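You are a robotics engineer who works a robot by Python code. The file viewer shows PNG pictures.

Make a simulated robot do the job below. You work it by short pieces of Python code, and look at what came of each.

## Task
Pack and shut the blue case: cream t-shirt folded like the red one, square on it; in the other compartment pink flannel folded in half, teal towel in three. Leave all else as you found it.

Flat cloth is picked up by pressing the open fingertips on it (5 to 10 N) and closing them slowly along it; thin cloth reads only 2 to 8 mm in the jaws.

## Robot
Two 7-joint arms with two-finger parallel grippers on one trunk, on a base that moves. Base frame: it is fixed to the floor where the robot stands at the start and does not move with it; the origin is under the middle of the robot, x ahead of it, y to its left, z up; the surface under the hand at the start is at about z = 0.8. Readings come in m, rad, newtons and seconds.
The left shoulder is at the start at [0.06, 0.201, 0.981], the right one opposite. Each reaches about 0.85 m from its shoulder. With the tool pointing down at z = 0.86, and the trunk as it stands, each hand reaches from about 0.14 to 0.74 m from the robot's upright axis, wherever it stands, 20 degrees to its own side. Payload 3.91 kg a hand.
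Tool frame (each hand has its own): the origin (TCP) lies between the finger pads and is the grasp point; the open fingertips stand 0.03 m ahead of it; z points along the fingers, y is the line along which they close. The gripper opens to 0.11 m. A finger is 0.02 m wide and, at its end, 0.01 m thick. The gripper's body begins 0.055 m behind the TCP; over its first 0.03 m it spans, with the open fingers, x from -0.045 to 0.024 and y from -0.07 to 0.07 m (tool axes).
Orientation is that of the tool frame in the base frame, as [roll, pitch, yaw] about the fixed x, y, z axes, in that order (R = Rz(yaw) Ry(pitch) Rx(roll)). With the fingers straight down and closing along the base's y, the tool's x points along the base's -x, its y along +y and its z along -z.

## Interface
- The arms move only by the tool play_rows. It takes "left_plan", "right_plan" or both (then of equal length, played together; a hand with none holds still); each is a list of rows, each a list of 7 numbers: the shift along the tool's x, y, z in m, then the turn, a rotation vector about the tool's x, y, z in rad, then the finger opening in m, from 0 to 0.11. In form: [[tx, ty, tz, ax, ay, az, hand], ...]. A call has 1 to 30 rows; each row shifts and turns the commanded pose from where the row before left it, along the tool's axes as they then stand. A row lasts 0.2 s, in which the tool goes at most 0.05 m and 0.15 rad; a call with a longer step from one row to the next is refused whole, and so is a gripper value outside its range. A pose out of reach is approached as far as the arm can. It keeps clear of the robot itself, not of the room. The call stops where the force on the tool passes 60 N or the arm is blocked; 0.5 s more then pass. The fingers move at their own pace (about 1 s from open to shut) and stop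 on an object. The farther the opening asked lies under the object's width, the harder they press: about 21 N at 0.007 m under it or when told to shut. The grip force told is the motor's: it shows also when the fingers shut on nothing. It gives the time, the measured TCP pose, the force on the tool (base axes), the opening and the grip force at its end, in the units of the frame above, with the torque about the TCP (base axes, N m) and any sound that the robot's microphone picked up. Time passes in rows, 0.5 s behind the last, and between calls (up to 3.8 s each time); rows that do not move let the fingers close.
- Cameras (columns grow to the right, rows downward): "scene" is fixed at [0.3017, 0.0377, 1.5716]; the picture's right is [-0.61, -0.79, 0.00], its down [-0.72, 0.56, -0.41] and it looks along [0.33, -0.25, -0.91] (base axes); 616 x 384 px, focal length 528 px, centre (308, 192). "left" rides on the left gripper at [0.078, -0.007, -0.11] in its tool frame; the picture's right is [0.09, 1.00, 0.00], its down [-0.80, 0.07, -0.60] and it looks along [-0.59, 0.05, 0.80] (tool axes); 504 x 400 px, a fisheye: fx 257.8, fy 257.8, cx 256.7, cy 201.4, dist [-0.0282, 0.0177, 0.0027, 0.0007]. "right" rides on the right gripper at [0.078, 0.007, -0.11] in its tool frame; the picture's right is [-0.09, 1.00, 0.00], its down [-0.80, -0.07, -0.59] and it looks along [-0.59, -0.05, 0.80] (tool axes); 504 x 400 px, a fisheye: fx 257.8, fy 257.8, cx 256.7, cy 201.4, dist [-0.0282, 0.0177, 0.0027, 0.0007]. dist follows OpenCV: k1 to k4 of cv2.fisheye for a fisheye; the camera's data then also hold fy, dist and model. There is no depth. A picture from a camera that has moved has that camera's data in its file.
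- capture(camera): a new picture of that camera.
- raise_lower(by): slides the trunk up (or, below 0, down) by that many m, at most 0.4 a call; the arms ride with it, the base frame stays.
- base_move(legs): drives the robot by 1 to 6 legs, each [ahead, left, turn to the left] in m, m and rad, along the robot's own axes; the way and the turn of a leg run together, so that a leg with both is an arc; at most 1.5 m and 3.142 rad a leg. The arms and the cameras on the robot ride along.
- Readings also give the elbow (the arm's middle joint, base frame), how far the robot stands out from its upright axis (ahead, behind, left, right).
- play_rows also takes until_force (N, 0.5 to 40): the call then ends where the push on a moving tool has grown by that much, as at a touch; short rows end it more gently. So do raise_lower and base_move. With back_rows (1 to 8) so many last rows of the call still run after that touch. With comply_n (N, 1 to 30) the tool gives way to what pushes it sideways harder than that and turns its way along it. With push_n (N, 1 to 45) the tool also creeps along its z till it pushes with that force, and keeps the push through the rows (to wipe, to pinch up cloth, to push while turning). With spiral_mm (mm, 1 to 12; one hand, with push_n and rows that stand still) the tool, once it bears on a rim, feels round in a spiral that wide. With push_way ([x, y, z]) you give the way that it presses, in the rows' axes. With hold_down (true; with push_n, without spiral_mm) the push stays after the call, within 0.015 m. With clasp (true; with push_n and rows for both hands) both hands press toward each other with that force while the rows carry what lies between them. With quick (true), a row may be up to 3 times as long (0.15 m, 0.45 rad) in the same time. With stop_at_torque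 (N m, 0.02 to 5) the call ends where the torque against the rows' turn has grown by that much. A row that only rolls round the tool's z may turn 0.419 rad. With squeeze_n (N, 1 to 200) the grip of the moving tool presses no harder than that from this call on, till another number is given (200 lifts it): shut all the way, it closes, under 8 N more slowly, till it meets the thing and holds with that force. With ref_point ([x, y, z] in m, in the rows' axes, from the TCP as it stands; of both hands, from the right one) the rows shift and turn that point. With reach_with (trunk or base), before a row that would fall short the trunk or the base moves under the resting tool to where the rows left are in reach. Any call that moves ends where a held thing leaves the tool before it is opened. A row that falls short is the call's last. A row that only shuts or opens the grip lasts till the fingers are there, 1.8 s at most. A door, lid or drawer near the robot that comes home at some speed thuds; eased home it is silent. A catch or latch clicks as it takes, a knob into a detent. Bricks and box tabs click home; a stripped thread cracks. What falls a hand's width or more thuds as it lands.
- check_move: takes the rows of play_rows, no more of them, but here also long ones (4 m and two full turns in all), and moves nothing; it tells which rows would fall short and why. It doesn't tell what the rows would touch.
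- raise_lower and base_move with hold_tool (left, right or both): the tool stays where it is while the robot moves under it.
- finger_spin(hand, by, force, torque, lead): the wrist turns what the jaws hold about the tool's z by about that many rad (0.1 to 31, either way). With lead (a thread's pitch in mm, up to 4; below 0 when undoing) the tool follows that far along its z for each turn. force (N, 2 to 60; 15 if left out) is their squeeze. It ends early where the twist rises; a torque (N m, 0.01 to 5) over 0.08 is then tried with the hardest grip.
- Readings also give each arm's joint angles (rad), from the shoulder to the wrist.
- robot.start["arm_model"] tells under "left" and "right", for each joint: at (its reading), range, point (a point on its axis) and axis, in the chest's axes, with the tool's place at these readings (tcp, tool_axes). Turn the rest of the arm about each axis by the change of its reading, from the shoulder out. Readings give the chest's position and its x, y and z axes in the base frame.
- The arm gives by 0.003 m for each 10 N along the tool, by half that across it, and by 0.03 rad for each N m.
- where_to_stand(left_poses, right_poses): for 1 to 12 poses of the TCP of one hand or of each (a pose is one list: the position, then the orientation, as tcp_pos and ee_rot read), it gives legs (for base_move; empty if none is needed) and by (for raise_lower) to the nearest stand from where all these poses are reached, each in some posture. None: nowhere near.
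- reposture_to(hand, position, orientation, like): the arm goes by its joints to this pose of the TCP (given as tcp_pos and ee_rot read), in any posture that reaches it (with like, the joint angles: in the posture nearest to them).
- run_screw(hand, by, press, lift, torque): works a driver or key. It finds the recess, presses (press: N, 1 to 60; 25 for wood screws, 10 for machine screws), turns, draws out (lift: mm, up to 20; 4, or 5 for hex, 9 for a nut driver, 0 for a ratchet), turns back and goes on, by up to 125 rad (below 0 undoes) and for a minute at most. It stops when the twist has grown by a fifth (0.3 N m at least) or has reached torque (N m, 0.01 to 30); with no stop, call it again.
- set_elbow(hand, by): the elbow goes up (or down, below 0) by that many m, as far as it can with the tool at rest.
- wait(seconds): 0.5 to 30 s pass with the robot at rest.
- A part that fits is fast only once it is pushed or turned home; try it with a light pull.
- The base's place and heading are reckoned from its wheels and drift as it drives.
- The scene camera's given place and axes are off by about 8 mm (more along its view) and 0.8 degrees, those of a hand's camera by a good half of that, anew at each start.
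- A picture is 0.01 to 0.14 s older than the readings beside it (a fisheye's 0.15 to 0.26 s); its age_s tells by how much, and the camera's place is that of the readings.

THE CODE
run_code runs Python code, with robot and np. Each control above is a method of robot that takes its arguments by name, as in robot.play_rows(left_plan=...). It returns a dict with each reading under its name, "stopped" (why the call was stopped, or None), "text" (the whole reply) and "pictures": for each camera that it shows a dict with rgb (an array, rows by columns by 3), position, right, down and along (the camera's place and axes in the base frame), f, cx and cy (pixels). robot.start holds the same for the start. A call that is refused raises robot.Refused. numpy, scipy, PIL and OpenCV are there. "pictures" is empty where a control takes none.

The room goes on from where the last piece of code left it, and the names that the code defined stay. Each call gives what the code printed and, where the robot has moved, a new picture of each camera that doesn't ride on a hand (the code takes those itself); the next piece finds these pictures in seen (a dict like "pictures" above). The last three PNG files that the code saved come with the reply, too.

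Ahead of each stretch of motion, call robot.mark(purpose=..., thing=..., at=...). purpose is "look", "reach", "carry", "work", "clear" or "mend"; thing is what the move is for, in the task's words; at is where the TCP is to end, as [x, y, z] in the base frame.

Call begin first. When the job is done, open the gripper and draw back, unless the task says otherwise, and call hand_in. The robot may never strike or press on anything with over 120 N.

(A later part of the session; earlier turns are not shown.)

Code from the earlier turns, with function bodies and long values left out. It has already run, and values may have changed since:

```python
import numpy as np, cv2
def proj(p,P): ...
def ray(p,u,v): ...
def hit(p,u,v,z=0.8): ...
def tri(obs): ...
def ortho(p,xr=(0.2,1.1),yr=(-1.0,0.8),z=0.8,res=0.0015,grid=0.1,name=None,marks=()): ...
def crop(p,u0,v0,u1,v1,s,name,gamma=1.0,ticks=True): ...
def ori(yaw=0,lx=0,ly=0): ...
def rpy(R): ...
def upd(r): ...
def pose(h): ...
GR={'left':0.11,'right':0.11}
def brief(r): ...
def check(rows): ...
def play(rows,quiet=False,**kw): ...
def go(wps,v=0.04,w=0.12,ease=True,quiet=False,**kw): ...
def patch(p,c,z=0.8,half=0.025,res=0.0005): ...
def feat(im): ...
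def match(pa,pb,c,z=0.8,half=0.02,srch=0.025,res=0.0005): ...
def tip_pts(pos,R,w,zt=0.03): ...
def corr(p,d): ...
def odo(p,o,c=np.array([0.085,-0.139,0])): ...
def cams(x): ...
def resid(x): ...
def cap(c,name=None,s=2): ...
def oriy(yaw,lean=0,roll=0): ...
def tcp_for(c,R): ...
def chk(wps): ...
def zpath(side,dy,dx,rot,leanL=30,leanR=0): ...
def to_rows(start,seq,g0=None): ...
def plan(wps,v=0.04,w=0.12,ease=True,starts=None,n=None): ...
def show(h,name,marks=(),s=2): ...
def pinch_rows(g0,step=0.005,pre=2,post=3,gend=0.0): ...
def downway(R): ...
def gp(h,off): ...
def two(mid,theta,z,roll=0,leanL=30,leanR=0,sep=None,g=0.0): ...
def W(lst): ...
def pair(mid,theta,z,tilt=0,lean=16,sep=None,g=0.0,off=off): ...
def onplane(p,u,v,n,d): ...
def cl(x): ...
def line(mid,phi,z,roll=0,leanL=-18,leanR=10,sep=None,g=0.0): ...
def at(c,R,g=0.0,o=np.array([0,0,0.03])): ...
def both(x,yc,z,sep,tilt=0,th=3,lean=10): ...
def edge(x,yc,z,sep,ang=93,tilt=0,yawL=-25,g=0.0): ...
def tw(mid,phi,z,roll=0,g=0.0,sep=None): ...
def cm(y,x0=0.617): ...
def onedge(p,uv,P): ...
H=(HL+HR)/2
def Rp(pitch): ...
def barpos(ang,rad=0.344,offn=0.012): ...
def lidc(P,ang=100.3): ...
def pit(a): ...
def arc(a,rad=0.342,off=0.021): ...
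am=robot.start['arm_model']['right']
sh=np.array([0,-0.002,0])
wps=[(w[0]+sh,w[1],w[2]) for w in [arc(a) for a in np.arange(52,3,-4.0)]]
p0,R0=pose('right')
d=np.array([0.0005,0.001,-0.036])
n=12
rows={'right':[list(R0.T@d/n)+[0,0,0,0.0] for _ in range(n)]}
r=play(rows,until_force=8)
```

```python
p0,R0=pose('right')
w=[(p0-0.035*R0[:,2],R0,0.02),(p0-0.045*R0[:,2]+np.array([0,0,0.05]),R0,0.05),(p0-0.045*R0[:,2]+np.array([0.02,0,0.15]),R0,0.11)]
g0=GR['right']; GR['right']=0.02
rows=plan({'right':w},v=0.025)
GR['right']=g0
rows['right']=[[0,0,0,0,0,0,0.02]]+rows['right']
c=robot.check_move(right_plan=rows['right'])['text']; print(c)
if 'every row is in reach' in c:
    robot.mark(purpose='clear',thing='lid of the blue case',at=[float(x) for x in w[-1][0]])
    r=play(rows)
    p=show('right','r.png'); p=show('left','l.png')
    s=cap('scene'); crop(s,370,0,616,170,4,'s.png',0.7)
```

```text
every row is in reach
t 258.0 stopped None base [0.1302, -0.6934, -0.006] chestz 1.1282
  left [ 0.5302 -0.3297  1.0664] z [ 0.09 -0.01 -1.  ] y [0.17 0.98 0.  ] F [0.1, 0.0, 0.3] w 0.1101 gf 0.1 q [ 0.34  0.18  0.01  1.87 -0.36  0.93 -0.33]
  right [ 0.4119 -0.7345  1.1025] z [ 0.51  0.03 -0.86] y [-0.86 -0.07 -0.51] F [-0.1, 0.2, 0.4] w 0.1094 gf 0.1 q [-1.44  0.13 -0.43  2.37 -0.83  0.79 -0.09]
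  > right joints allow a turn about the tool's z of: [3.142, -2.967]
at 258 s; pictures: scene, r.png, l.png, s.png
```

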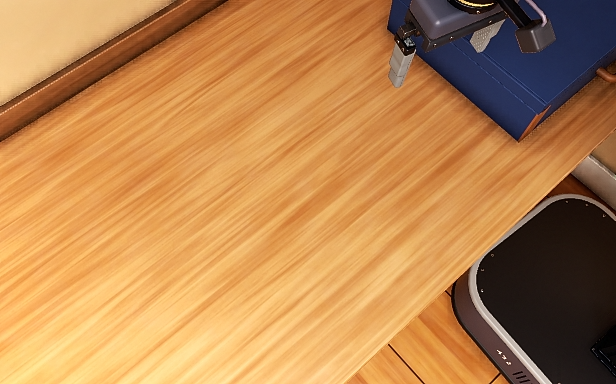

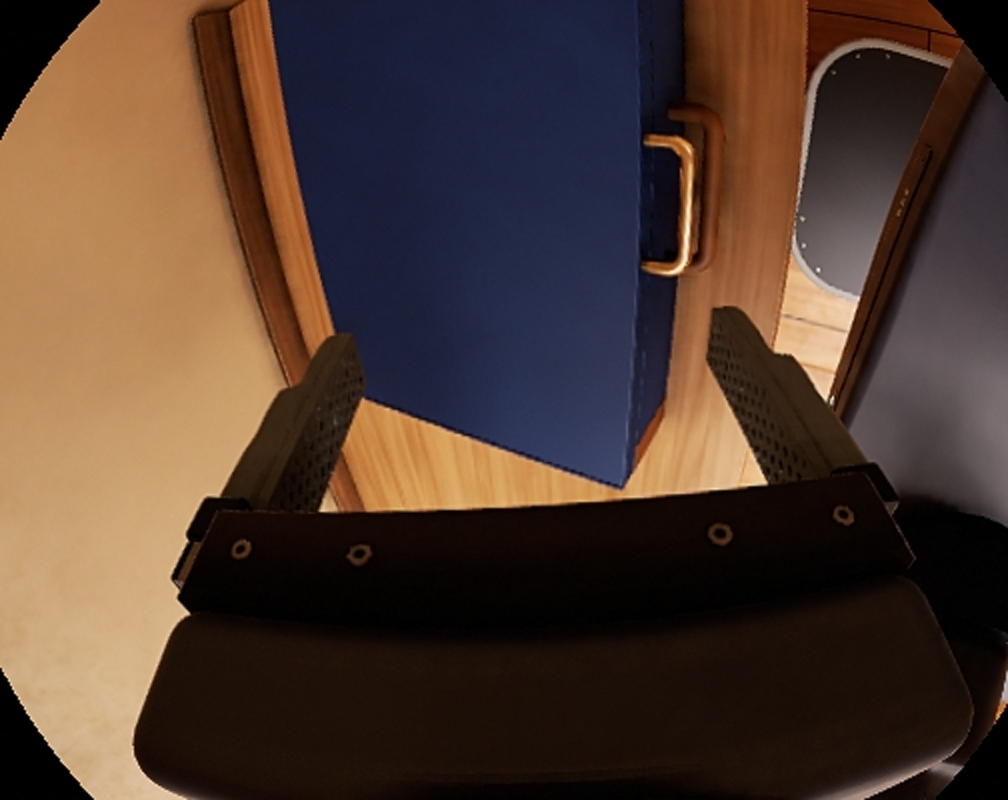

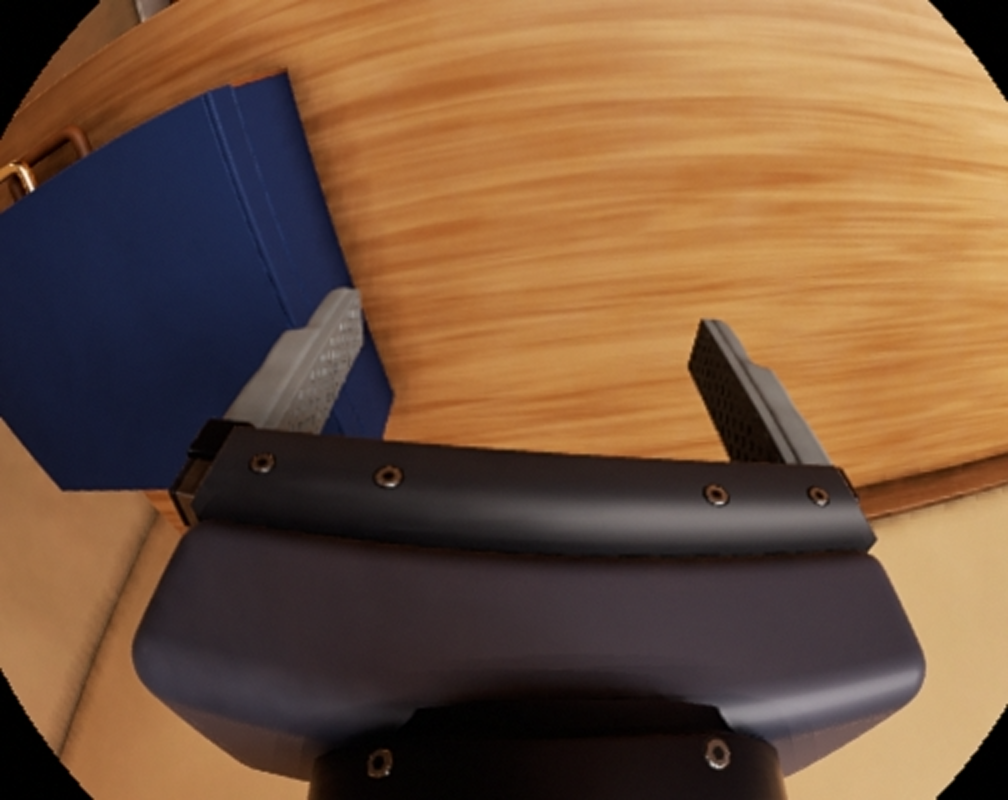

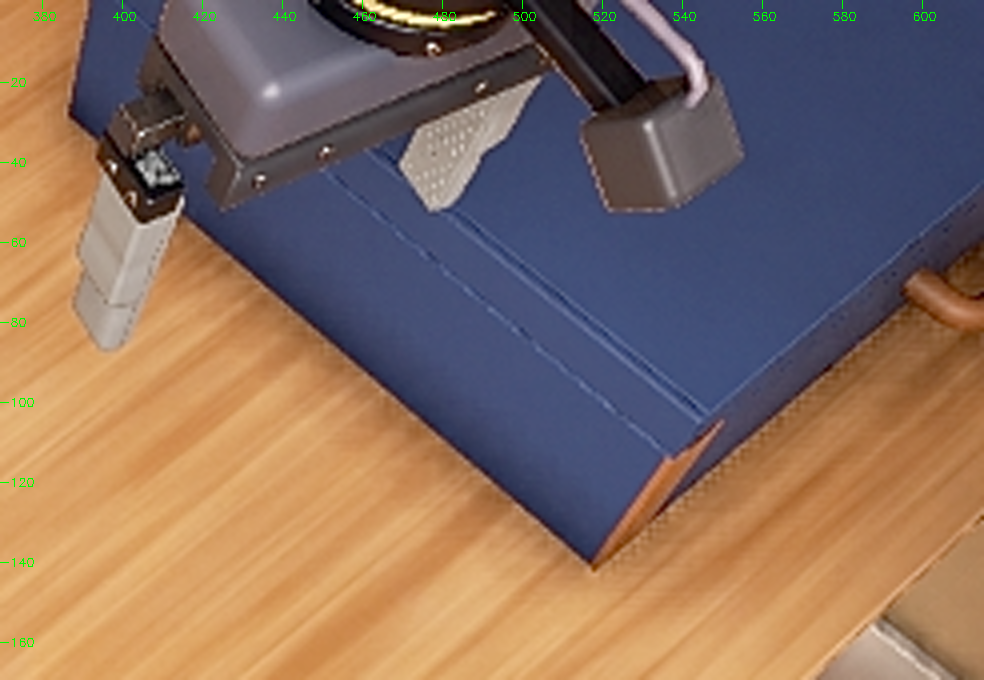

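Request:
hand_in()

```text
Handed in.
```

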